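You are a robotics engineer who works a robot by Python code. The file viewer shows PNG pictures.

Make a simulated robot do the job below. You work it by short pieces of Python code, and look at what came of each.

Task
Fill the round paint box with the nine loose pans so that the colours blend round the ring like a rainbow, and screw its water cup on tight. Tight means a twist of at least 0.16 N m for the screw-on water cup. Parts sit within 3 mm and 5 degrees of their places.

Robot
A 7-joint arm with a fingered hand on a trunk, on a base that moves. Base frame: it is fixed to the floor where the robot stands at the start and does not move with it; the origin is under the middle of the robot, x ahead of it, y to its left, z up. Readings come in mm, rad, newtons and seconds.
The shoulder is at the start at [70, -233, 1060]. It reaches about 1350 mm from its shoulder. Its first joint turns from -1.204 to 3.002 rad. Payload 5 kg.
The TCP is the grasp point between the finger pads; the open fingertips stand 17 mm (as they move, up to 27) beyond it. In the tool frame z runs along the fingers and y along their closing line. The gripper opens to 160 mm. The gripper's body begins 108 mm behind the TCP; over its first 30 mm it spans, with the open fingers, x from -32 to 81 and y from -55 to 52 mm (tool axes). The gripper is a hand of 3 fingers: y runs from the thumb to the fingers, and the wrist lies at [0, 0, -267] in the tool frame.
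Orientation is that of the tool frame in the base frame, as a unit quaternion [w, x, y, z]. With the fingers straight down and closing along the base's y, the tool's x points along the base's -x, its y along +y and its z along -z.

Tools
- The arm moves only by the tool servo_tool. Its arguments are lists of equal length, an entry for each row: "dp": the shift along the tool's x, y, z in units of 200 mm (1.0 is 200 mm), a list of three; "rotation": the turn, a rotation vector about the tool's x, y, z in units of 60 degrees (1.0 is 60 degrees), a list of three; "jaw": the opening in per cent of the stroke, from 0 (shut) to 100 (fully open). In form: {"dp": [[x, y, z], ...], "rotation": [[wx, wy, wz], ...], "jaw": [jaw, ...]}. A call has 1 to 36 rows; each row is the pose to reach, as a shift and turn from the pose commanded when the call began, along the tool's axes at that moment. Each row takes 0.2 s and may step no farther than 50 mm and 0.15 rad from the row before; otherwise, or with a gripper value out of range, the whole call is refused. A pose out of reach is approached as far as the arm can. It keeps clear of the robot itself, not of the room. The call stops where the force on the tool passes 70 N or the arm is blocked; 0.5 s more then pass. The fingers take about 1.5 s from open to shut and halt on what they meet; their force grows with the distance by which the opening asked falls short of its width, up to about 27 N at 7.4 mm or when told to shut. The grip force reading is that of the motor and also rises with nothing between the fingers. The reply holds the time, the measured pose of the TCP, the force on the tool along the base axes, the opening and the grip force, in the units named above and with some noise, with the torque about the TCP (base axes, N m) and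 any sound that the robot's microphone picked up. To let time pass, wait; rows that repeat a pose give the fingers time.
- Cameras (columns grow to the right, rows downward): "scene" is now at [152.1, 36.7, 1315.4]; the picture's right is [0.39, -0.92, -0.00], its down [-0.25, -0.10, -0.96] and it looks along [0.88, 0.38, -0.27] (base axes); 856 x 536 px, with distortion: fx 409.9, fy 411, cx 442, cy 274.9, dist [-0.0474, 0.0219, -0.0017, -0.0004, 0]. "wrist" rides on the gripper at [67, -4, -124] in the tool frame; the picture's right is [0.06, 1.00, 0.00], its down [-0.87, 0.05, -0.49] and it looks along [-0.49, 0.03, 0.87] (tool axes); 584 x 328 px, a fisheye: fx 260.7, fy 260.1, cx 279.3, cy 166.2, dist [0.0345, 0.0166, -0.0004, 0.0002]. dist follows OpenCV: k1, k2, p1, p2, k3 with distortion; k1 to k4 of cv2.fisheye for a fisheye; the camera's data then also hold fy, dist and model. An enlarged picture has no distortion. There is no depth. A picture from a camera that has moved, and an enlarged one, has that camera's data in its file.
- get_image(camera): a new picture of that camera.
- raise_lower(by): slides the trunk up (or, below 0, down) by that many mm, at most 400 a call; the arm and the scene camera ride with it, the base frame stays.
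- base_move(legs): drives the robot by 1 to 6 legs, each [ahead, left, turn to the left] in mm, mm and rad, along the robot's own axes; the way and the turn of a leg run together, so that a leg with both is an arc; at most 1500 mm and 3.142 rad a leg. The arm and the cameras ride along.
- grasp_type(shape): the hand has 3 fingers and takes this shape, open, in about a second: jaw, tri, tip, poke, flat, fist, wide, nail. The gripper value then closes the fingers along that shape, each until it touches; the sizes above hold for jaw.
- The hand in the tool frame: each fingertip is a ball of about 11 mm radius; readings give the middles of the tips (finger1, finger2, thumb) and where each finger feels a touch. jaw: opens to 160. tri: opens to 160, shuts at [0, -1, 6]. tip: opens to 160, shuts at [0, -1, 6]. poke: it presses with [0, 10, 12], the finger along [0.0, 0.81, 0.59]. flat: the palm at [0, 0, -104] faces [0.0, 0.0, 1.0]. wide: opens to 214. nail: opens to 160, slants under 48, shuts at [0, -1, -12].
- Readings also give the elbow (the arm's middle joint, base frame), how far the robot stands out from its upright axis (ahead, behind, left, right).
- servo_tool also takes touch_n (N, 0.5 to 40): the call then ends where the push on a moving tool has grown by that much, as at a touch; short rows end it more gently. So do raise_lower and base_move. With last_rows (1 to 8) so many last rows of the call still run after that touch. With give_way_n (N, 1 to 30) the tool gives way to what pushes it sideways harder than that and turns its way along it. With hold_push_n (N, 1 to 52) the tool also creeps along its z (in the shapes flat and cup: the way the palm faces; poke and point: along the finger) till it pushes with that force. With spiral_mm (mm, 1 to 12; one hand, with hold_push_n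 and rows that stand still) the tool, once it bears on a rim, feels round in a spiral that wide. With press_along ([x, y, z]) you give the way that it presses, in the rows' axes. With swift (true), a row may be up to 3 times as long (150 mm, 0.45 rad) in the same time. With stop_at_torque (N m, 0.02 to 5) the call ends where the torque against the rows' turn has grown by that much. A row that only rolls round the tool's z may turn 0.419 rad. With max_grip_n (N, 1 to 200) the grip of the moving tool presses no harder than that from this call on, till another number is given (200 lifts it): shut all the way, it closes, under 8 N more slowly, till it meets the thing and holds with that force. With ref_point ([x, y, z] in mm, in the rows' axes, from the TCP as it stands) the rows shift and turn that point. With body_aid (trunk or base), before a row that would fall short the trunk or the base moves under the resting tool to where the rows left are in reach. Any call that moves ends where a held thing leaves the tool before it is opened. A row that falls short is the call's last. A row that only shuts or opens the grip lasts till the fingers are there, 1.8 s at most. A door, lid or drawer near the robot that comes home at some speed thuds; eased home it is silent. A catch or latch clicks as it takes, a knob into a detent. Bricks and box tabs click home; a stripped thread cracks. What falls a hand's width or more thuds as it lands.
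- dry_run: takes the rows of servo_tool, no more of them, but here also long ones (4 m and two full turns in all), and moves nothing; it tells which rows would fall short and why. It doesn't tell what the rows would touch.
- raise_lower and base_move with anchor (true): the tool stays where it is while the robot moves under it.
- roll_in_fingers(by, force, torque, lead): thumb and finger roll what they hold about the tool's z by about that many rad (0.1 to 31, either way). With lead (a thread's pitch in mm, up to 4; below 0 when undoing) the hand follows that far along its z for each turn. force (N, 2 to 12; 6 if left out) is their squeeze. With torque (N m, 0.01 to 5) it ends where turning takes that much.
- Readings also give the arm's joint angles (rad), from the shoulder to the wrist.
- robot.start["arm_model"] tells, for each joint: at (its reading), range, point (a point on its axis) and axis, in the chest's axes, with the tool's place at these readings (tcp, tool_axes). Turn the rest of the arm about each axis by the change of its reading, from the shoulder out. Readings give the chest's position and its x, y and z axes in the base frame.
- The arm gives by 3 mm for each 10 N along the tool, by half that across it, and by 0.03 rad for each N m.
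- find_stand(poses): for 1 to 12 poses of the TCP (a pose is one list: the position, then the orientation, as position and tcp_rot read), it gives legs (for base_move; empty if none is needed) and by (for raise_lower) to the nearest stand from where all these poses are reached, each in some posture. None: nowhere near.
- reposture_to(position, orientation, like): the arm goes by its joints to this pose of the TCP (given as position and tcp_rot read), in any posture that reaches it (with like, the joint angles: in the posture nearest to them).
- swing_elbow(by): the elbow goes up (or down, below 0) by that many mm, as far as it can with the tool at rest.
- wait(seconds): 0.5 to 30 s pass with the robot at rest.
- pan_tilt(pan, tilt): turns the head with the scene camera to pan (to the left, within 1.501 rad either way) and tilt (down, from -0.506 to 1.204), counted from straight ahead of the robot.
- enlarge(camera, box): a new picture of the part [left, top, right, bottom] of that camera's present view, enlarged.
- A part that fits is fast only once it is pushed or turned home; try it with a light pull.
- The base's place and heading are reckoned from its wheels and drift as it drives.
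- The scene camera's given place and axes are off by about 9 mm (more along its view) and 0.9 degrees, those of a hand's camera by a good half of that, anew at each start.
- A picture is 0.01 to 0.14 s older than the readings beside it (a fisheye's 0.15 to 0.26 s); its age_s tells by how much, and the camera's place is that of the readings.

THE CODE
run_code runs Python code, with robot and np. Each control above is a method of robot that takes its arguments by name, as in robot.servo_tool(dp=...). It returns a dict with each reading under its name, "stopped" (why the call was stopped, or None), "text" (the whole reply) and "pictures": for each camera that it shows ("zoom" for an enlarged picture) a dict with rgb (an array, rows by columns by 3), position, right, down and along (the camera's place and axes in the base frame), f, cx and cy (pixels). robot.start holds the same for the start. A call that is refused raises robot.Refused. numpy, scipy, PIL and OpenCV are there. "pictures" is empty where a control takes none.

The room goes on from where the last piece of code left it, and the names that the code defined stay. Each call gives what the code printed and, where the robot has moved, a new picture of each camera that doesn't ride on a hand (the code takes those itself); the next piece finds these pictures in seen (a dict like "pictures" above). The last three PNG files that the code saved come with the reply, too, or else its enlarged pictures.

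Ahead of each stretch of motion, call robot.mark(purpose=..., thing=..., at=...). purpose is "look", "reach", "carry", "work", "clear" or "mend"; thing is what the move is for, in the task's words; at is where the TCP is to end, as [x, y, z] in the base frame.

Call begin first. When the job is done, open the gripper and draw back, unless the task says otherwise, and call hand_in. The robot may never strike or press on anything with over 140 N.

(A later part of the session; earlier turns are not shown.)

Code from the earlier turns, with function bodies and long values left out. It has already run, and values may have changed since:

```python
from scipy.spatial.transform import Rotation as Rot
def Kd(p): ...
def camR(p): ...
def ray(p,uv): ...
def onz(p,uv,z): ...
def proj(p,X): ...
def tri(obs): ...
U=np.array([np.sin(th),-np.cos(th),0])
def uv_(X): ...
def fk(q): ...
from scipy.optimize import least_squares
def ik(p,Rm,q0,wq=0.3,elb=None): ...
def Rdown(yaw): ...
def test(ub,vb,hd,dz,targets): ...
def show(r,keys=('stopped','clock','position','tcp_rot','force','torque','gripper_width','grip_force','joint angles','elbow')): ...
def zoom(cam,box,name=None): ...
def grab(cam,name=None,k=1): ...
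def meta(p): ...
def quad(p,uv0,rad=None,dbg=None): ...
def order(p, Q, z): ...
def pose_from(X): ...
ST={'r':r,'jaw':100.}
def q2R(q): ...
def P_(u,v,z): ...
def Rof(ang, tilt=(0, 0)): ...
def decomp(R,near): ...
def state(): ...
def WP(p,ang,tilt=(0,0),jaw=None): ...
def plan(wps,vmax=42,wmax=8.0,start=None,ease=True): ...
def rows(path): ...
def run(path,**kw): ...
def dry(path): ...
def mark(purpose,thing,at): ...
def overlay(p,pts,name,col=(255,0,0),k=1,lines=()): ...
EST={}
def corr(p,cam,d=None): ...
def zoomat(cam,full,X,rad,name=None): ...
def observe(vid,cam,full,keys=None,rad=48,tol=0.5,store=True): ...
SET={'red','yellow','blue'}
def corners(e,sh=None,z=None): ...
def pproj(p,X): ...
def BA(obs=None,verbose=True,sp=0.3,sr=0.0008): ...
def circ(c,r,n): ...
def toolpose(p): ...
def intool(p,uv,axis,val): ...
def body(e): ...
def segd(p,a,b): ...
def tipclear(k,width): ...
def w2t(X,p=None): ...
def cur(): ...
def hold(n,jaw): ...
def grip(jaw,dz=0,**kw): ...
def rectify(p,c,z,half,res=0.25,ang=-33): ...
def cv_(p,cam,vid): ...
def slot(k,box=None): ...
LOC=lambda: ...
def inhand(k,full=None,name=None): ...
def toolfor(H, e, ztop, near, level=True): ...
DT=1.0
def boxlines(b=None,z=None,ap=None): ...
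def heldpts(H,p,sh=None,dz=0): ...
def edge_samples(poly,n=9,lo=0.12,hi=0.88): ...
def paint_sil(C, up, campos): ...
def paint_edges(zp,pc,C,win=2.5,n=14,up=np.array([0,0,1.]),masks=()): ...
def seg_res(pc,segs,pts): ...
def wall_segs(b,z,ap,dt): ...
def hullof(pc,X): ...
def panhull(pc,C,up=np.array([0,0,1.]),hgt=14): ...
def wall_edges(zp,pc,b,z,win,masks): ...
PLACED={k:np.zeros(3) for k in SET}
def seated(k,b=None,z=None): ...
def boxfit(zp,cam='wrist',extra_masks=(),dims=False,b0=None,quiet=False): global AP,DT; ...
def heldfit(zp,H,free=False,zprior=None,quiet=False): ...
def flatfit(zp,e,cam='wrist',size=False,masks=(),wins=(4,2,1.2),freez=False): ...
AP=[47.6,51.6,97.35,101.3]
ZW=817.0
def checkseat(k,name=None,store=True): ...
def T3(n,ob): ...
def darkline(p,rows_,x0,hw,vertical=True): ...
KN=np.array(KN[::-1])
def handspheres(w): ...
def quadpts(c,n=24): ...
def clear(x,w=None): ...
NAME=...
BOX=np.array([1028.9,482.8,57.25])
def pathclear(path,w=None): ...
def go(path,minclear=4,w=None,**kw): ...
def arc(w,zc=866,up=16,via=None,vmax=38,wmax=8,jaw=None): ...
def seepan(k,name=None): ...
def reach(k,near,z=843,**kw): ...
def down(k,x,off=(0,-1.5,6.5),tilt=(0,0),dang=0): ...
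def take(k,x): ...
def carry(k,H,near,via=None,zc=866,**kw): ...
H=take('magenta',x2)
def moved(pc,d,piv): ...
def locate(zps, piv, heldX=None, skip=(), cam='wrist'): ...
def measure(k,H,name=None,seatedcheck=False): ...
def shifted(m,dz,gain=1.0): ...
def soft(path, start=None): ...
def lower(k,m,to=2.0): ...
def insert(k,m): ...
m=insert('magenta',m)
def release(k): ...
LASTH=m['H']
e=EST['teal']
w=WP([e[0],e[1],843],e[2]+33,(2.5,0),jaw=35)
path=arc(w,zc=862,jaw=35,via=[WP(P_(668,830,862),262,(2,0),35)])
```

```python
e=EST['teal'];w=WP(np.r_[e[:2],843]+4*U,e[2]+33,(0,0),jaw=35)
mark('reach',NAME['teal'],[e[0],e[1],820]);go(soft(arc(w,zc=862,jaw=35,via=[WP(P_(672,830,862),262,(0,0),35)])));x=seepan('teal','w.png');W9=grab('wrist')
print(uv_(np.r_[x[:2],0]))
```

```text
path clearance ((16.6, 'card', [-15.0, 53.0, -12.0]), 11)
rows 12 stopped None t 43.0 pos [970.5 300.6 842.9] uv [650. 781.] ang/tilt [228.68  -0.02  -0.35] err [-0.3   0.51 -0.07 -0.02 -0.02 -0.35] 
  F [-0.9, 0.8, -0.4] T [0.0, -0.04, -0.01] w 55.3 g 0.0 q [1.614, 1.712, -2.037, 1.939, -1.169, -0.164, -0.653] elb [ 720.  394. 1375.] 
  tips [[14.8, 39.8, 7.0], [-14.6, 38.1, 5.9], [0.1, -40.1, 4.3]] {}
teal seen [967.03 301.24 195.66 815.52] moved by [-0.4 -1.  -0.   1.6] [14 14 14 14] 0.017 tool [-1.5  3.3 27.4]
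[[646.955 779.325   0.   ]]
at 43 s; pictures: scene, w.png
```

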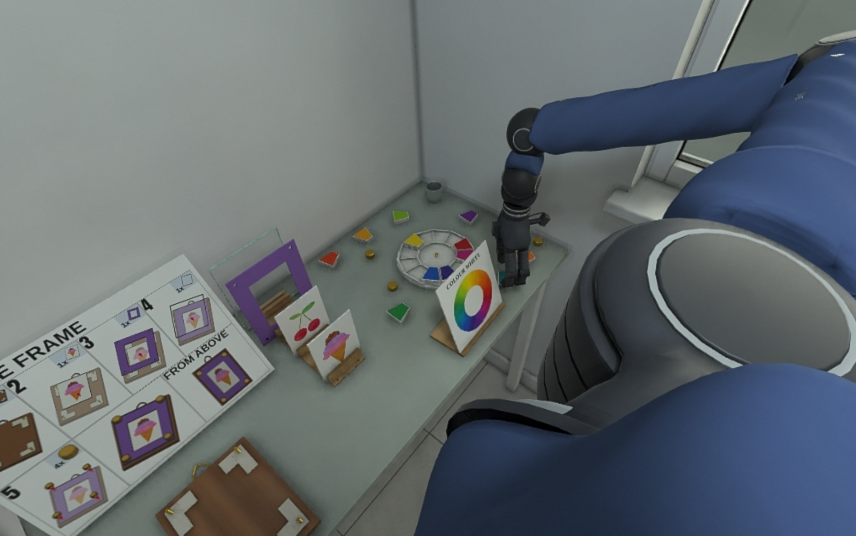

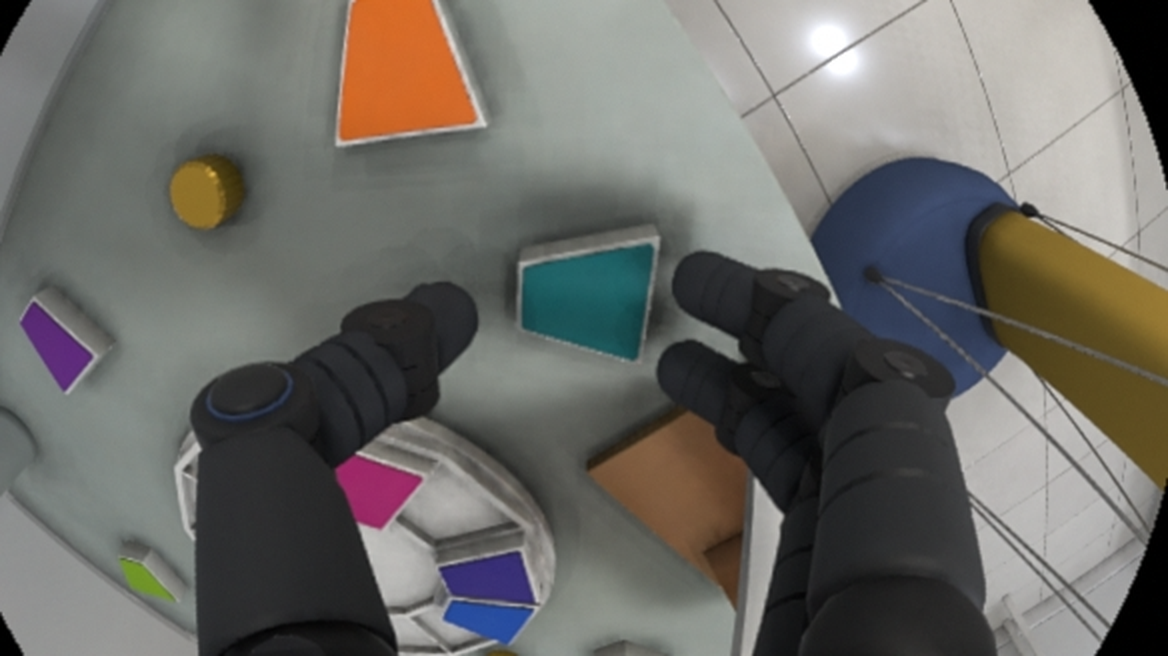

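```python
def take(k,x):
    r=robot.servo_tool(dp=[[0,0,0]]*2,rotation=[[0,0,0]]*2,jaw=[0,0],max_grip_n=9);ST['r']=r;ST['jaw']=0
    print({k:r.get(k) for k in('stopped','clock','force','gripper_width','grip_force','fingertips','touch')})
    if not 37<r['gripper_width']<46:grab('wrist','w.png',2);raise Exception('grip')
    zp=zoom('wrist',[235,105,355,215]);H=inhand(k);return heldfit(zp,H)[0]
def carry(k,H,near,ws=None,zc=862,**kw):
    w=toolfor(H,slot(k),ZW+14+10.5,near,level=False);mark('carry',NAME[k],w-np.r_[0,0,13,0,0,0,0])
    if ws is None:path=arc(w,zc=zc,**kw)
    else:
        st=state();a=st.copy();a[2]+=16;b=w.copy();b[2]+=8;path=plan([a]+ws+[b,w],vmax=38)
    go(soft(path));robot.wait(seconds=0.5);return measure(k,H)
def insert(k,m):
    w0=shifted(m,-max(m['gap']-4,0)*0.5);w1=shifted(m,-max(m['gap']-1.5,0));w2=shifted(m,-(m['gap']+4.0))
    path=np.vstack([w0[None],plan([w1],vmax=3,start=w0,ease=False),plan([w2],vmax=1.4,start=w1,ease=False)]);r=run(path,touch_n=2.5)
    if not r['stopped']:robot.wait(seconds=0.5)
    return measure(k,m['H'],'a.png')
x2=down('teal',x,off=(0,0,6.5));H=take('teal',x2)
m=carry('teal',H,180,ws=[WP(P_(655,815,858),226),WP(P_(640,900,862),212),WP(P_(560,958,860),188)])
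if np.linalg.norm(m['dd'])<4 and abs(m['dyaw'])<2: m=insert('teal',m)
```

```text
path clearance ((10.7, 'card', [-15.0, 56.0, -22.0]), 3)
rows 4 stopped None t 44.4 pos [966.1 301.2 820.3] uv [646. 779.] ang/tilt [228.75   0.09  -0.27] err [-0.96 -0.07 -1.75  0.09  0.09 -0.27] 
  F [0.2, -0.1, -0.1] T [-0.02, 0.0, -0.03] w 55.3 g 0.1 q [1.583, 1.691, -2.065, 1.927, -1.114, -0.171, -0.653] elb [ 724.  408. 1372.] 
  tips [[15.2, 37.3, 7.3], [-14.6, 38.1, 5.9], [0.1, -40.1, 4.3]] {}
before closing, tool [ 0.27 -0.17  6.7 ]
{'stopped': None, 'clock': 45.9, 'force': [0.7, -0.2, -0.1], 'gripper_width': 41.6, 'grip_force': 9.4, 'fingertips': [[15.0, 30.8, 5.9], [-15.1, 30.4, 5.9], [-0.1, -32.2, 5.3]], 'touch': [[15.4, 22.7, 6.5], [-15.3, 22.0, 6.7], [0.6, -23.7, 4.9]]}
in hand: centre [ 0.13 -0.97  6.68] yaw off -0.27 normal [ 0.028  0.015 -0.999] res 5.48 1.7 world [967.  301.4 813.3] 195.5
held: tool [ 0.46 -1.26  5.58] yaw off -0.05 tilt [ 0.25 -0.18] n [ 8 14  3 14] rms 0.012 world [967.36 301.15 814.42] 195.7
path clearance ((11.3, 'card', [-15.0, 58.0, -47.0]), 1)
rows 11 stopped None t 48.6 pos [966.4 526.1 846.8] uv [524. 968.] ang/tilt [180.39  -0.22  -0.13] err [ 1.1   1.82 -0.25  0.09 -0.22 -0.13] 
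  F [0.0, 0.1, -0.7] T [0.02, 0.03, -0.04] w 41.3 g 9.1 q [1.609, 1.307, -2.037, 1.834, -1.154, -0.11, 0.499] elb [ 695.  617. 1388.] 
  tips [[15.0, 30.8, 5.9], [-15.1, 30.4, 5.9], [-0.1, -32.2, 5.3]] {'touch': [[14.4, 22.5, 5.6], [-14.4, 22.5, 5.7], [-0.3, -23.4, 5.2]]}
held: tool [ 0.35 -1.37  5.78] yaw off -0.02 tilt [ 0.08 -0.01] n [ 9 14  7 14] rms 0.016 world [967.54 524.92 841.07] 147.38
view fix [-1.07 -0.3   0.04] [-0.14 -0.32 -0.05] walls 162 paint 103 mad 0.44
to go: radial -0.35 tangential 1.43 yaw -0.07 ; bottom over wall tops 10.11 ; lean r/t 0.3 0.1
rows 7 stopped stopped in row 7: the force on the tool changed by as much as was asked; the commanded pose now lies on the row's line, as far along as the tool got t 51.3 pos [965.3 524.3 833.2] uv [524. 965.] ang/tilt [180.28  -0.12  -0.09] err [-0.73 -0.25  0.46 -0.05  0.09  0.05] 
  F [-0.3, -0.4, -0.4] T [0.01, 0.01, -0.01] w 41.2 g 9.5 q [1.588, 1.302, -2.039, 1.824, -1.133, -0.115, 0.492] elb [ 692.  622. 1385.] 
  tips [[15.0, 30.8, 5.9], [-15.1, 30.4, 5.9], [-0.1, -32.2, 5.3]] {'touch': [[15.0, 23.6, 7.0], [-14.9, 22.8, 5.6], [0.3, -23.0, 4.7]]}
held: tool [ 0.31 -1.46  5.74] yaw off -0.03 tilt [0.02 0.37] n [ 9 14  7 14] rms 0.018 world [966.42 523.26 827.46] 147.25
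view fix [-0.19 -0.01  1.7 ] [-0.13 -0.38  0.07] walls 164 paint 89 mad 0.47
to go: radial 0.13 tangential 0.10 yaw -0.07 ; bottom over wall tops -1.83 ; lean r/t 0.1 -0.1
at 51 s; pictures: scene, a.png
```

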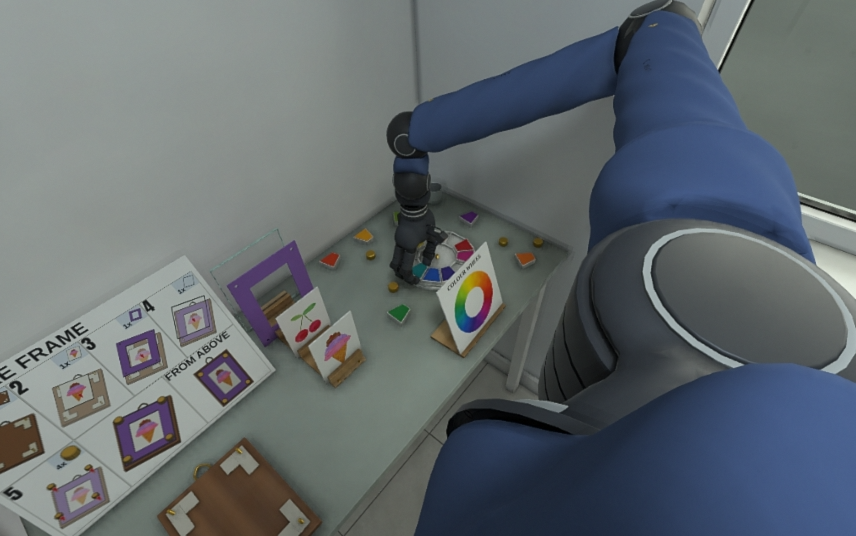

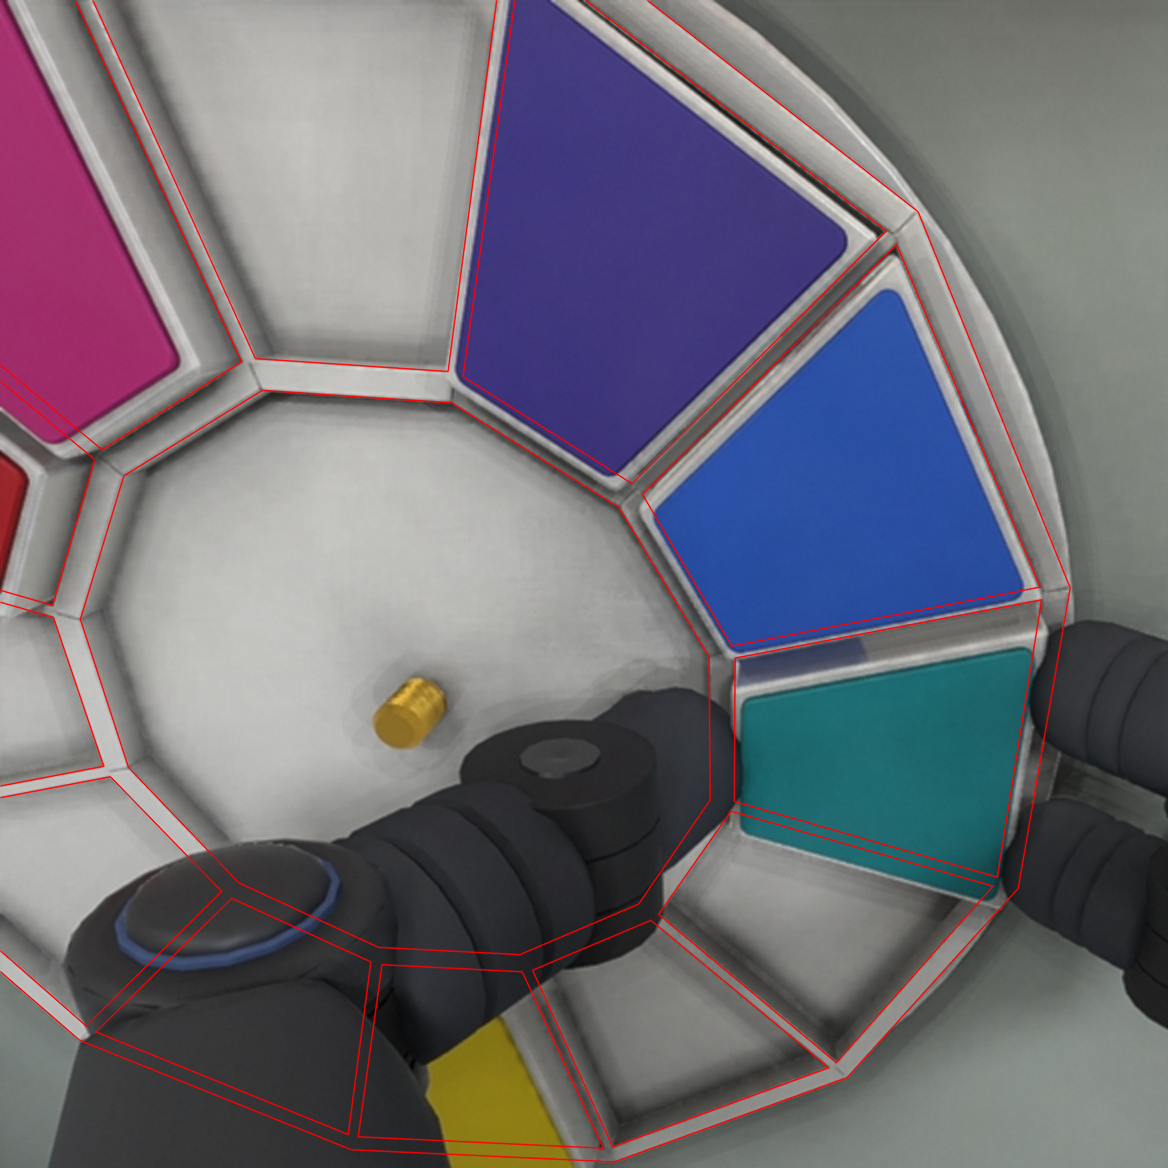

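```python
def letgo(k,m):
    global LASTH
    if m['gap']>-1.0 or np.linalg.norm(m['dd'])>1.5:raise Exception('not in the pocket')
    LASTH=m['H'];ms=release(k)
    if ms['gap']>-3.4 or np.linalg.norm(ms['lean'])>0.035:grab('wrist','w.png',2);raise Exception('not seated')
def reach(k,near,z=843,zc=860,tilt=(0,0),**kw):
    e=EST[k];ang=e[2]+33;ang+=360*round((near-ang)/360)
    mark('reach',NAME[k],[e[0],e[1],820]);go(soft(arc(WP([e[0],e[1],z],ang,tilt,jaw=36),jaw=36,zc=zc,**kw)));x=seepan(k,'w.png')
    if np.linalg.norm(x[:2]-e[:2])>7 or abs((x[2]-e[2]+180)%360-180)>4:raise Exception('pan has moved')
    return x
def setin(k,m):
    if np.linalg.norm(m['dd'])>4.5 or abs(m['dyaw'])>2.5:raise Exception('far off')
    return insert(k,m)
letgo('teal',m)
x=reach('green',178);x2=down('green',x);H=take('green',x2);m=carry('green',H,150);m=setin('green',m)
```

```text
{'stopped': None, 'clock': 52.4, 'position': [968.0, 523.9, 833.3], 'force': [0.1, -0.1, 0.3], 'torque': [0.03, 0.0, 0.01], 'gripper_width': 51.5, 'grip_force': 0.1, 'fingertips': [[14.9, 36.2, 6.0], [-14.9, 36.0, 5.4], [-0.1, -38.2, 5.4]], 'touch': None}
held: tool [ 0.24 -1.79  8.49] yaw off -0.03 tilt [-0.03  0.39] n [14 14 14 14] rms 0.016 world [966.85 523.22 824.73] 147.25
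view fix [-0.17 -0.03  1.81] [-0.17 -0.3   0.06] walls 177 paint 82 mad 0.45
to go: radial 0.53 tangential 0.25 yaw -0.05 ; bottom over wall tops -4.46 ; lean r/t 0.0 -0.2
path clearance ((32.6, 'card', [71.0, -14.0, -130.0]), 6)
rows 7 stopped None t 54.2 pos [839.9 553.3 843.3] uv [403. 921.] ang/tilt [178.     0.07   0.43] err [-0.76  0.6   0.3  -0.11  0.07  0.43] 
  F [0.1, 0.1, 0.6] T [-0.05, -0.01, -0.01] w 57.2 g 0.1 q [1.552, 1.241, -2.005, 2.053, -1.175, -0.209, 0.806] elb [ 683.  652. 1376.] 
  tips [[14.5, 39.2, 5.9], [-14.7, 38.9, 5.6], [0.2, -40.8, 5.1]] {}
green seen [841.29 552.98 145.09 813.14] moved by [ 0.6  0.3 -0.  -0.8] [14 14 14 14] 0.018 tool [-0.8 -1.3 30.2]
path clearance ((33.3, 'card', [71.0, -14.0, -146.0]), 1)
rows 4 stopped None t 55.5 pos [842.9 551.  820.3] uv [407. 921.] ang/tilt [178.06   0.12  -0.15] err [ 2.87 -2.84  0.64 -0.03  0.12 -0.15] 
  F [0.8, 0.4, 0.4] T [0.02, 0.03, 0.03] w 57.2 g 0.0 q [1.564, 1.23, -2.066, 2.039, -1.117, -0.227, 0.791] elb [ 679.  658. 1374.] 
  tips [[14.5, 39.2, 5.9], [-14.7, 38.9, 5.6], [0.2, -40.8, 5.1]] {}
before closing, tool [ 1.18  0.65 10.08]
{'stopped': None, 'clock': 57.0, 'force': [0.1, -0.2, 0.5], 'gripper_width': 41.2, 'grip_force': 9.3, 'fingertips': [[14.7, 31.1, 5.4], [-15.4, 31.5, 6.3], [0.1, -31.9, 5.5]], 'touch': [[15.1, 23.5, 6.2], [-14.6, 23.2, 6.0], [0.0, -22.1, 5.6]]}
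in hand: centre [ 0.13 -0.85  6.26] yaw off 0.16 normal [ 0.021  0.02  -1.   ] res 3.04 0.97 world [842.4 551.1 813.6] 145.1
held: tool [-0.06 -0.96  6.13] yaw off 0.51 tilt [ 0.04 -0.23] n [ 9 14  7 14] rms 0.018 world [842.64 551.18 813.73] 145.49
path clearance ((32.5, 'card', [71.0, -14.0, -146.0]), 0)
rows 8 stopped None t 58.9 pos [995.3 550.6 849.4] uv [ 535. 1004.] ang/tilt [149.5    0.21   0.09] err [ 1.13  0.59  1.77 -0.24  0.21  0.09] 
  F [0.0, 1.1, -0.2] T [0.0, 0.0, 0.0] w 41.1 g 9.1 q [1.607, 1.265, -2.007, 1.749, -1.173, -0.059, 1.002] elb [ 687.  643. 1383.] 
  tips [[14.7, 31.1, 5.4], [-15.4, 31.5, 6.3], [0.1, -31.9, 5.5]] {'touch': [[15.8, 23.0, 5.8], [-15.4, 23.1, 6.1], [-0.6, -21.5, 4.6]]}
held: tool [-0.01 -0.96  6.15] yaw off 0.36 tilt [-0.07 -0.18] n [ 9 14  6 14] rms 0.014 world [995.79 549.84 843.12] 116.91
view fix [-1.72  1.32  0.54] [-0.21 -0.34  0.08] walls 122 paint 134 mad 0.51
to go: radial -1.90 tangential 0.41 yaw 0.27 ; bottom over wall tops 12.66 ; lean r/t 0.5 0.3
rows 8 stopped stopped in row 8: the force on the tool changed by as much as was asked; the commanded pose now lies on the row's line, as far along as the tool got t 61.7 pos [994.7 550.1 834.4] uv [ 535. 1003.] ang/tilt [149.95   0.05  -0.07] err [-1.21  1.27  1.84  0.13 -0.11 -0.12] 
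  F [2.2, 0.2, 0.5] T [0.02, -0.01, -0.01] w 41.0 g 8.4 q [1.58, 1.255, -2.018, 1.738, -1.138, -0.073, 0.991] elb [ 685.  648. 1380.] 
  tips [[14.7, 31.1, 5.4], [-15.4, 31.5, 6.3], [0.1, -31.9, 5.5]] {'touch': [[15.2, 23.0, 6.1], [-14.1, 22.5, 6.3], [-0.6, -22.2, 5.2]]}
held: tool [-0.1  -1.36  6.06] yaw off 0.26 tilt [ 0.17 -0.19] n [ 9 14  6 14] rms 0.015 world [995.36 548.93 828.39] 117.2
view fix [-1.5   0.47 -0.36] [-0.31 -0.39  0.05] walls 105 paint 114 mad 0.49
to go: radial -0.45 tangential -0.55 yaw -0.00 ; bottom over wall tops -2.97 ; lean r/t 0.4 0.5
at 62 s; pictures: scene, w.png, a.png
```

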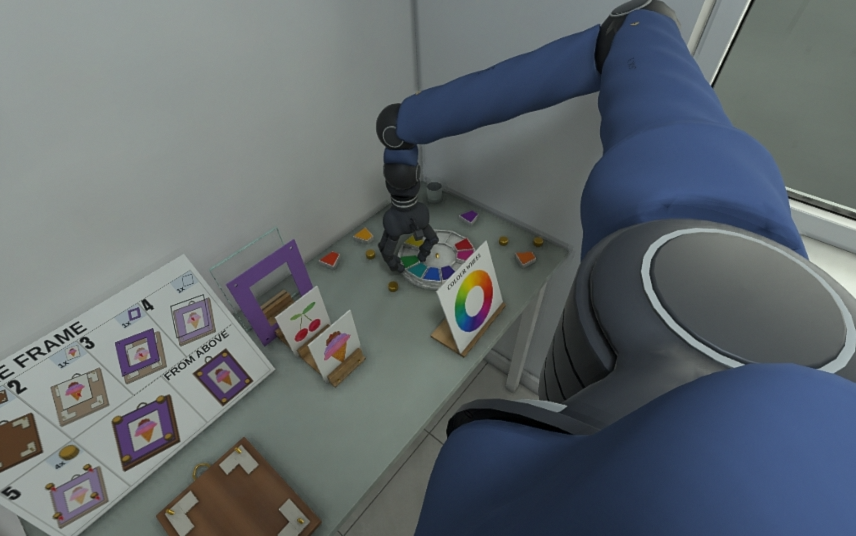

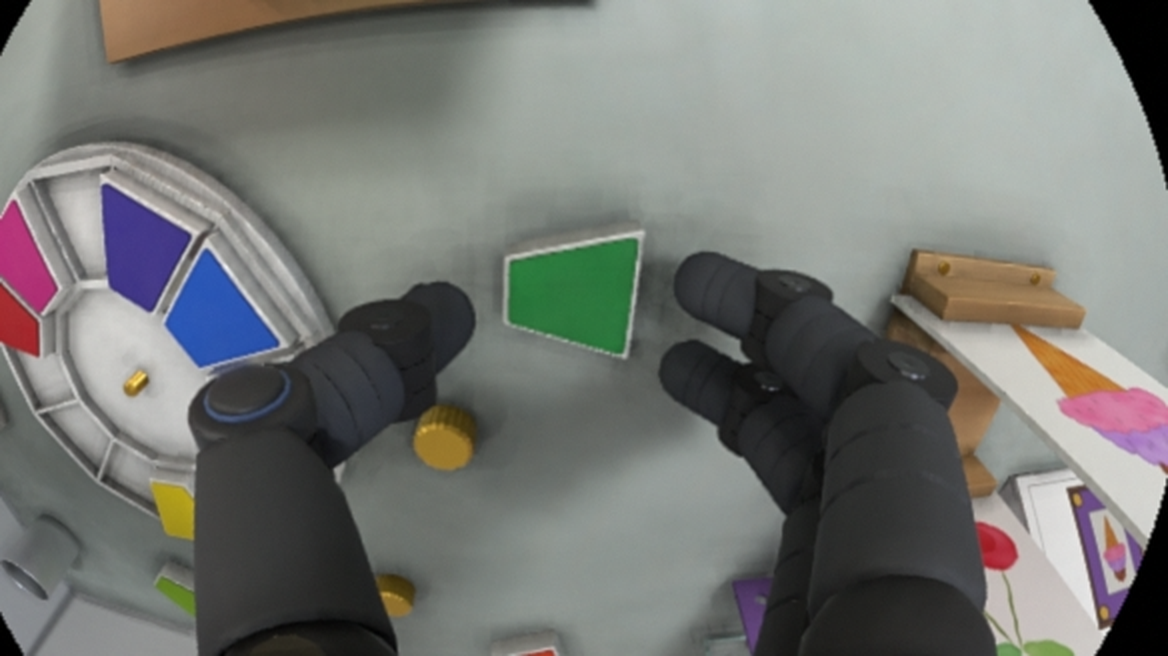

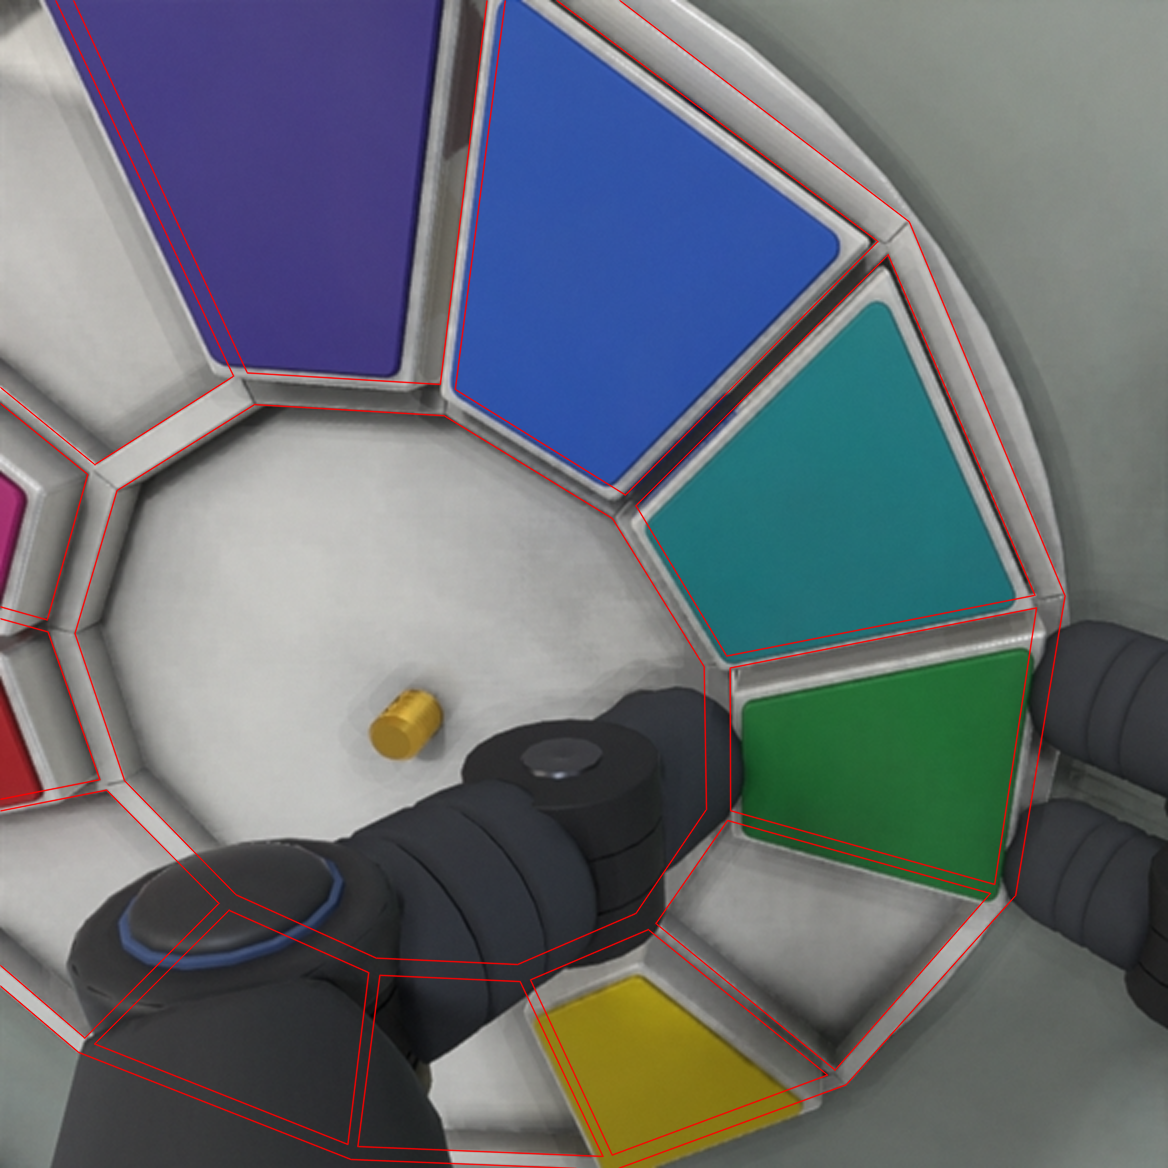

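```python
letgo('green',m)
x=reach('yelgr',137);x2=down('yelgr',x);H=take('yelgr',x2);m=carry('yelgr',H,120);m=setin('yelgr',m)
```

```text
{'stopped': None, 'clock': 62.9, 'position': [993.0, 550.0, 832.1], 'force': [0.3, 0.3, -0.2], 'torque': [0.02, -0.02, -0.02], 'gripper_width': 52.0, 'grip_force': 0.1, 'fingertips': [[15.2, 35.1, 5.2], [-14.6, 35.9, 6.1], [-0.1, -38.1, 5.0]], 'touch': None}
held: tool [-0.72 -1.77  7.95] yaw off 0.23 tilt [0.12 0.05] n [14 14 14 14] rms 0.012 world [995.6  548.98 826.57] 117.21
view fix [-1.61  0.45 -0.32] [-0.3  -0.42  0.04] walls 121 paint 114 mad 0.49
to go: radial -0.43 tangential -0.47 yaw -0.00 ; bottom over wall tops -4.75 ; lean r/t 0.3 0.3
path clearance ((16.4, 'back wall', [-15.0, 63.0, -51.0]), 8)
rows 9 stopped None t 65.6 pos [1190.1  605.2  842.8] uv [ 669. 1156.] ang/tilt [137.62  -0.1   -0.12] err [ 3.39  0.77 -0.22  0.27 -0.1  -0.12] 
  F [-0.5, 0.3, -0.6] T [0.0, 0.01, -0.03] w 57.2 g 0.1 q [1.522, 1.033, -1.976, 1.112, -1.152, 0.162, 0.86] elb [ 627.  756. 1371.] 
  tips [[14.6, 38.7, 5.4], [-14.5, 39.6, 5.0], [0.7, -41.3, 4.4]] {}
yelgr seen [1189.38  601.64  104.37  815.88] moved by [ 2.6 -2.8  0.   1.9] [14 14 14 14] 0.019 tool [ 1.7 -3.3 26.9]
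path clearance ((15.7, 'back wall', [-15.0, 63.0, -51.0]), 0)
rows 4 stopped None t 67.1 pos [1185.6  601.5  823.1] uv [ 667. 1150.] ang/tilt [137.05  -0.11   0.07] err [-3.36 -1.64  0.74 -0.31 -0.11  0.07] 
  F [-0.5, 0.0, 0.0] T [0.03, 0.02, 0.0] w 57.2 g 0.2 q [1.491, 1.031, -1.97, 1.108, -1.127, 0.159, 0.871] elb [ 625.  755. 1362.] 
  tips [[14.6, 38.7, 5.4], [-14.5, 39.6, 5.0], [0.7, -41.3, 4.4]] {}
before closing, tool [-3.87  0.65  8.66]
{'stopped': None, 'clock': 68.5, 'force': [0.8, -0.1, 0.0], 'gripper_width': 40.7, 'grip_force': 9.0, 'fingertips': [[14.8, 33.0, 5.6], [-14.5, 33.2, 6.5], [0.1, -30.7, 5.5]], 'touch': [[14.3, 24.1, 6.7], [-15.4, 24.8, 6.8], [-0.9, -21.3, 6.3]]}
in hand: centre [-4.29  0.31  9.16] yaw off 0.09 normal [ 0.056  0.049 -0.997] res 5.17 1.45 world [1189.3  602.8  813.8] 104.2
held: tool [-4.01 -0.05  7.9 ] yaw off 1.49 tilt [-0.24 -0.43] n [10 14  4 14] rms 0.013 world [1189.1   602.41  815.05] 105.54
path clearance ((22.9, 'back wall', [-15.0, 58.0, -47.0]), 0)
rows 8 stopped None t 70.4 pos [1029.9  557.1  849.5] uv [ 560. 1028.] ang/tilt [118.77   0.23   0.16] err [ 1.38 -0.61  0.07  0.01  0.23  0.16] 
  F [-0.1, -0.1, -0.5] T [0.0, 0.0, -0.03] w 40.7 g 9.1 q [1.496, 1.244, -1.883, 1.642, -1.19, -0.052, 1.461] elb [ 683.  652. 1372.] 
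  tips [[14.8, 33.0, 5.6], [-14.5, 33.2, 6.5], [0.1, -30.7, 5.5]] {'touch': [[15.6, 24.6, 6.8], [-14.7, 24.4, 7.3], [-0.4, -21.3, 6.6]]}
held: tool [-4.06  0.    8.22] yaw off 1.42 tilt [-0.15  0.49] n [10 14  4 14] rms 0.014 world [1033.99  556.87  841.69] 87.22
view fix [-1.29  1.81  0.74] [-0.38 -0.14 -0.05] walls 119 paint 167 mad 0.41
to go: radial -1.14 tangential 0.08 yaw 0.08 ; bottom over wall tops 11.43 ; lean r/t 0.5 -0.3
rows 8 stopped stopped in row 7: the force on the tool changed by as much as was asked; the commanded pose now lies on the row's line, as far along as the tool got t 72.8 pos [1029.1  554.4  838.8] uv [ 561. 1025.] ang/tilt [118.9    0.31   0.18] err [-0.76 -1.66  4.28  0.02  0.03  0.03] 
  F [0.5, 1.4, -0.5] T [0.02, 0.0, 0.01] w 40.5 g 8.5 q [1.506, 1.239, -1.92, 1.637, -1.164, -0.047, 1.459] elb [ 680.  654. 1375.] 
  tips [[14.8, 33.0, 5.6], [-14.5, 33.2, 6.5], [0.1, -29.5, 4.9]] {'touch': [[15.4, 23.2, 7.0], [-15.1, 24.8, 6.7], [0.4, -21.1, 7.2]]}
held: tool [-4.11  0.23  8.32] yaw off 1.41 tilt [-0.14  0.74] n [10 14  4 14] rms 0.017 world [1033.16  554.3   830.43] 87.31
view fix [-0.37  2.67  0.09] [-0.38 -0.24 -0.1 ] walls 110 paint 159 mad 0.52
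to go: radial 0.56 tangential 0.21 yaw 0.04 ; bottom over wall tops -0.48 ; lean r/t 0.5 -0.5
at 73 s; pictures: scene, w.png, a.png
```

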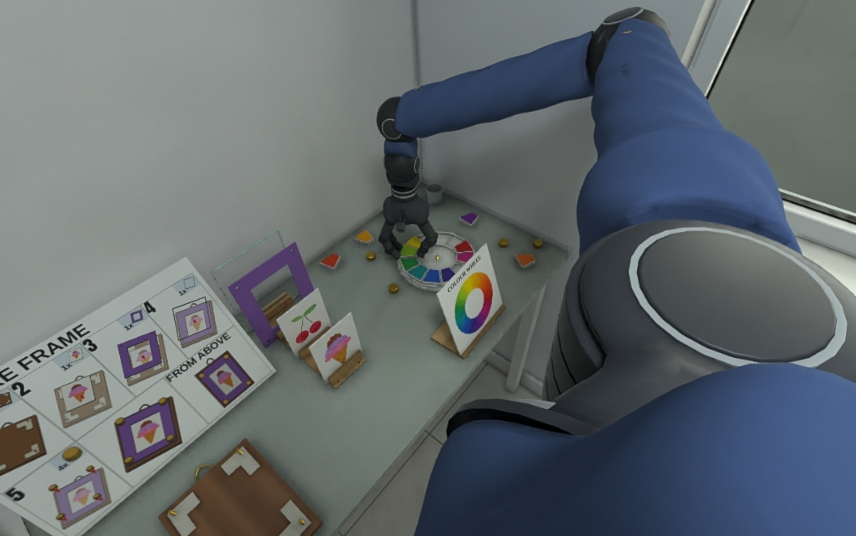

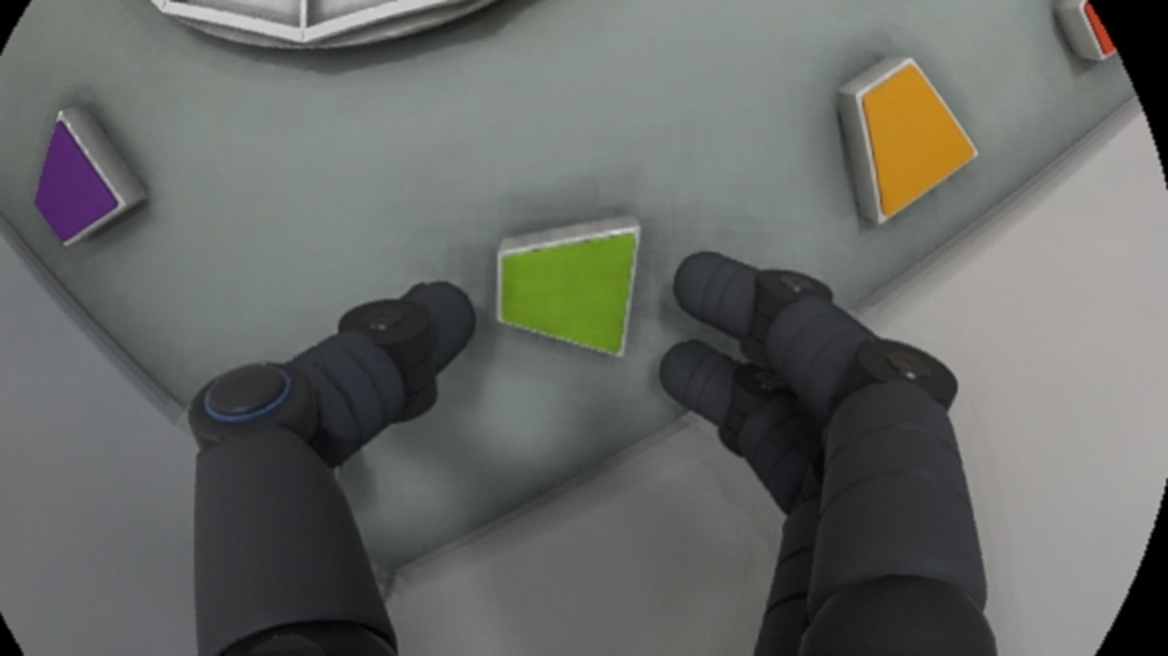

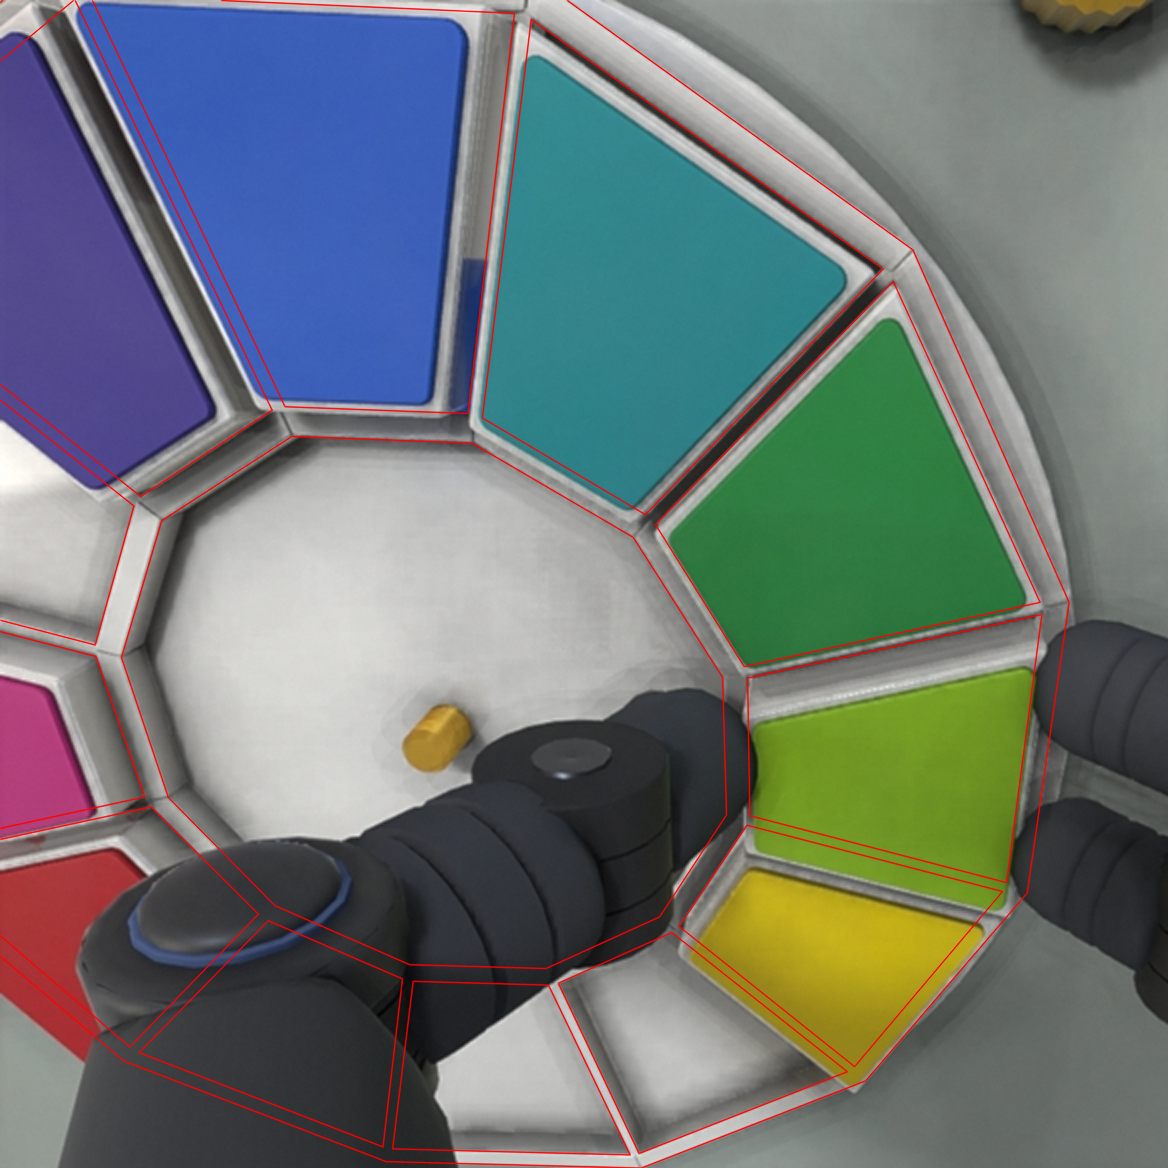

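```python
def onward(k,m,tn=4):
    w0=shifted(m,-0.3);w2=shifted(m,-(m['gap']+4.2))
    r=run(np.vstack([w0[None],plan([w2],vmax=1.4,start=w0,ease=False)]),touch_n=tn)
    return measure(k,m['H'],'a.png')
m=onward('yelgr',m)
```

```text
rows 4 stopped None t 74.1 pos [1029.7  555.   836.2] uv [ 561. 1026.] ang/tilt [118.75   0.14   0.17] err [ 0.81  0.06  1.1  -0.19 -0.18 -0.  ] 
  F [2.0, 0.9, -0.8] T [0.01, -0.02, -0.05] w 40.5 g 9.2 q [1.501, 1.237, -1.918, 1.635, -1.159, -0.049, 1.459] elb [ 679.  654. 1371.] 
  tips [[14.8, 33.0, 5.6], [-14.5, 33.2, 6.5], [0.1, -29.5, 4.9]] {'touch': [[14.7, 23.4, 7.4], [-15.1, 24.3, 7.3], [0.2, -21.3, 7.1]]}
held: tool [-4.15  0.15  8.24] yaw off 1.46 tilt [-0.2   0.45] n [10 14  4 14] rms 0.014 world [1033.85  554.81  827.9 ] 87.21
view fix [-1.65  2.51  0.24] [-0.31 -0.09  0.04] walls 104 paint 148 mad 0.6
to go: radial 0.24 tangential -0.37 yaw -0.00 ; bottom over wall tops -2.86 ; lean r/t 0.5 -0.3
at 74 s; pictures: scene, a.png
```

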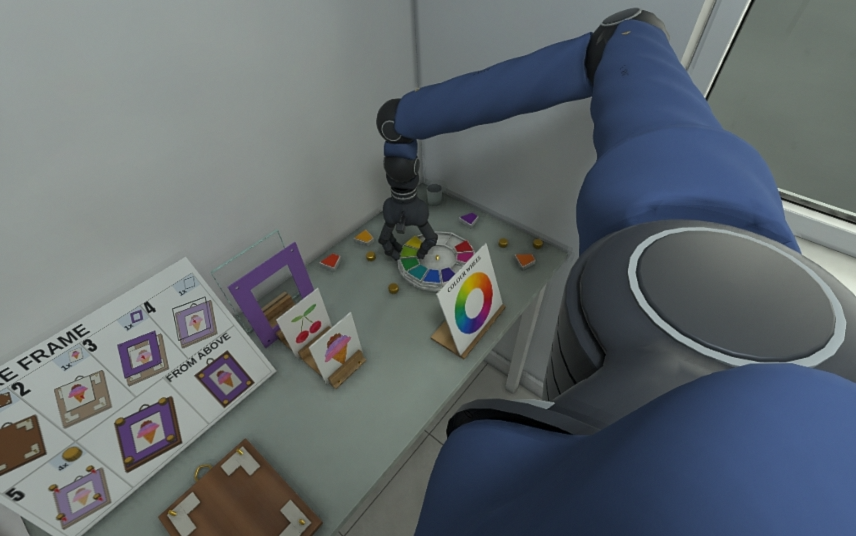

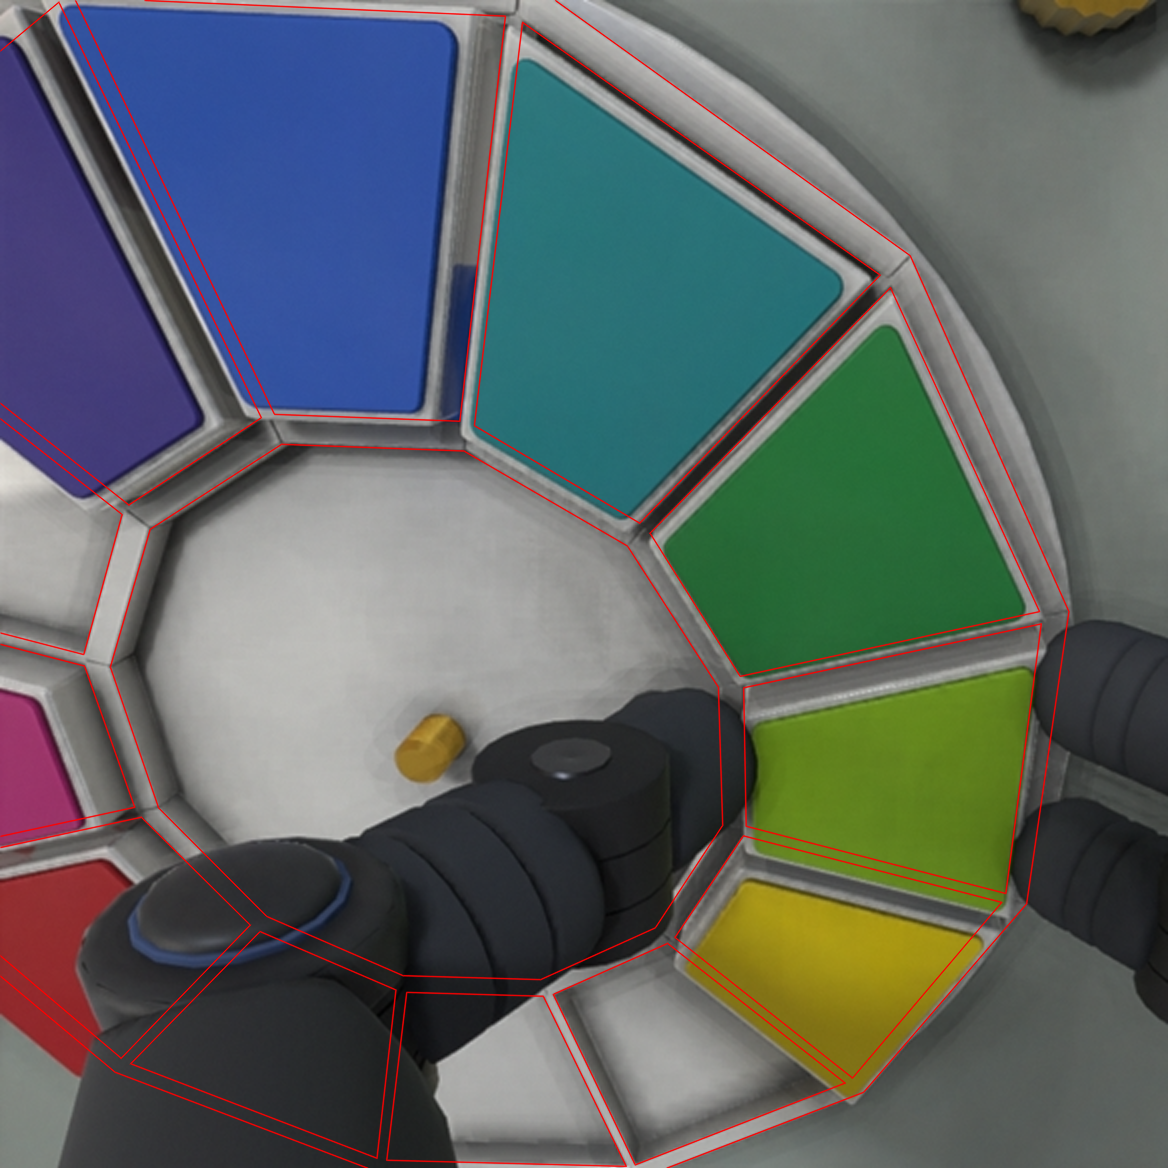

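```python
letgo('yelgr',m)
e=EST['yelor'];ang=e[2]+33;o=Rof(ang)[:,1]
for wd,off in((108,28),(116,31),(124,35)):
    p=np.r_[e[:2],820]-off*o;print(wd,off,clear(WP(p,ang,jaw=wd/1.6)),'thumb to box centre',np.linalg.norm((p-(wd/2+11.5)*o)[:2]-BOX[:2]))
p=np.r_[e[:2],845]-(31+8)*o
mark('reach',NAME['yelor'],np.r_[e[:2],820]-31*o)
st=state();a=st.copy();a[2]+=16;a[6]=36
path=plan([a,WP(np.r_[st[:2]*0.6+p[:2]*0.4,860],107,jaw=52),WP(p+[0,0,7],ang,jaw=72),WP(p,ang,jaw=72)],vmax=34)
go(soft(path));robot.wait(seconds=0.5);x=seepan('yelor','w.png');W10=grab('wrist')
```

```text
{'stopped': None, 'clock': 75.1, 'position': [1028.4, 557.3, 834.0], 'force': [-0.5, -0.2, 0.4], 'torque': [-0.01, -0.02, 0.0], 'gripper_width': 52.7, 'grip_force': 0.0, 'fingertips': [[14.9, 36.5, 5.7], [-14.6, 36.9, 6.2], [-0.4, -37.6, 5.2]], 'touch': None}
held: tool [-4.38 -0.93  9.19] yaw off 1.36 tilt [ 0.23 -0.06] n [14 14 14 14] rms 0.011 world [1032.65  556.21  825.77] 87.25
view fix [-0.63  1.11  0.77] [-0.46 -0.15 -0.07] walls 117 paint 147 mad 0.59
to go: radial 0.17 tangential -0.41 yaw 0.07 ; bottom over wall tops -4.46 ; lean r/t 0.2 0.2
108 28 [(6.8, 'back wall', [15.0, 69.0, -17.0]), (150.8, 'glass', [71.0, 6.0, -130.0])] thumb to box centre 134.4290647583931
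116 31 [(7.7, 'back wall', [15.0, 71.0, -17.0]), (150.9, 'glass', [71.0, 6.0, -130.0])] thumb to box centre 128.2881881422644
124 35 [(9.6, 'back wall', [15.0, 73.0, -17.0]), (151.2, 'glass', [71.0, 6.0, -130.0])] thumb to box centre 121.38398378572113
path clearance ((15.9, 'back wall', [15.0, 71.0, -17.0]), 6)
rows 7 stopped None t 77.0 pos [1073.1  660.   844.8] uv [ 541. 1138.] ang/tilt [89.55 -0.44  0.22] err [ 0.21 -1.8  -0.2   0.35 -0.44  0.22] 
  F [-0.6, 0.3, 0.2] T [-0.01, 0.01, 0.01] w 113.4 g 0.1 q [1.461, 1.049, -1.833, 1.388, -1.213, 0.0, 1.927] elb [ 631.  747. 1360.] 
  tips [[14.0, 67.6, 7.1], [-15.1, 68.0, 6.2], [0.2, -69.4, 5.4]] {}
yelor seen [1096.32  691.91   56.16  814.43] moved by [ 1.7 -2.3 -0.   0.5] [14 14 14 14] 0.02 tool [-1.4 39.6 30. ]
at 77 s; pictures: scene, w.png
```

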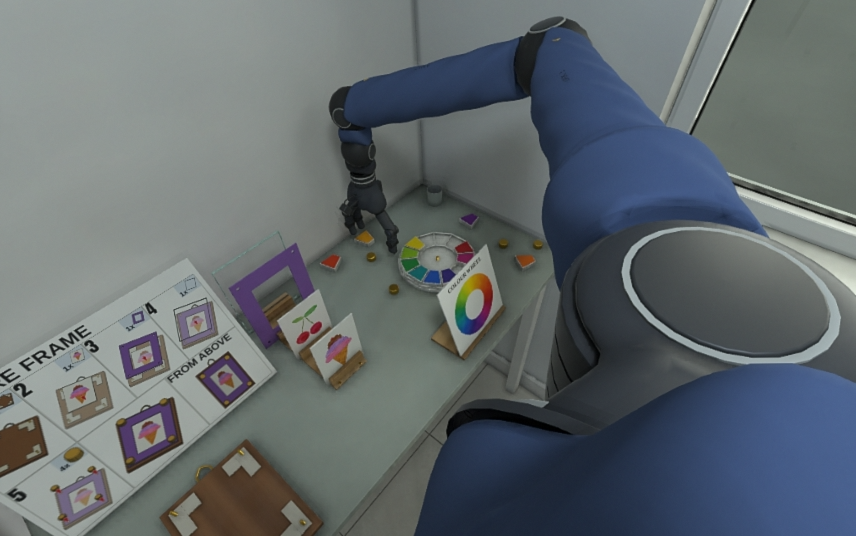

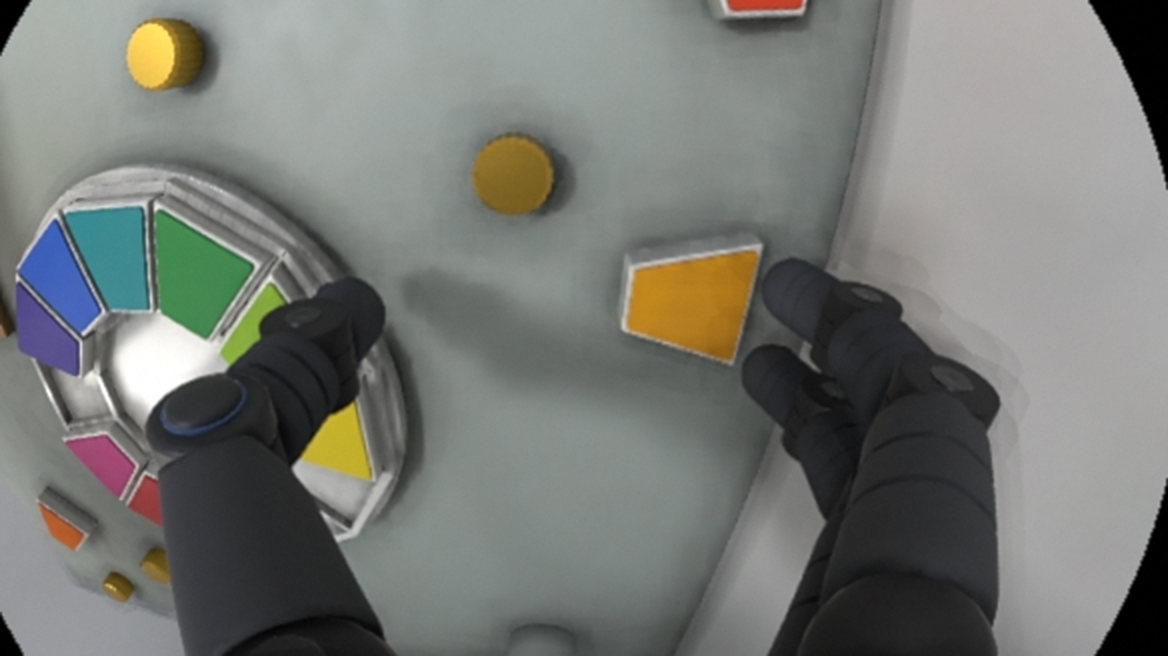

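```python
pts=(np.array([(203,405),(303,317),(953,378),(868,295)])+0.5)/2-0.5
a=intool(W10,pts[:2],0,12.5);b=intool(W10,pts[2:],0,26.5);print(a.round(1),b.round(1))
KN=np.array(sorted(list(KN)+[np.r_[113.4,a[:,1:].ravel(),b[:,1:].ravel()]],key=lambda r:r[0]))
print('rims',intool(W10,[(500,202),(450,152)],0,26.5).round(1),intool(W10,[(73,214)],0,12.5).round(1))
t,R=toolpose(W10);print('edge',w2t(onz(corr(W10,'wrist'),[(440,5),(432,60),(421,110),(376,240),(341,320)],x[3]-14),W10).round(1))
Zk=zoom('scene',[320,170,410,265],'a.png');Zk2=zoom('wrist',[360,110,520,230],'b.png')
```

```text
[[ 12.5 -77.2 -56.4]
 [ 12.5 -71.3 -17.7]] [[ 26.5  72.7 -55.3]
 [ 26.5  74.3 -15.4]]
rims [[ 26.5  78.9 -64.7]
 [ 26.5  82.4 -19.8]] [[ 12.5 -85.5 -65.5]]
edge [[ 108.1   96.2   43. ]
 [  69.    97.4   43.3]
 [  31.4   97.6   43.6]
 [ -98.8   94.6   44.6]
 [-259.2   95.3   45.8]]
at 77 s; pictures: a.png, b.png
```

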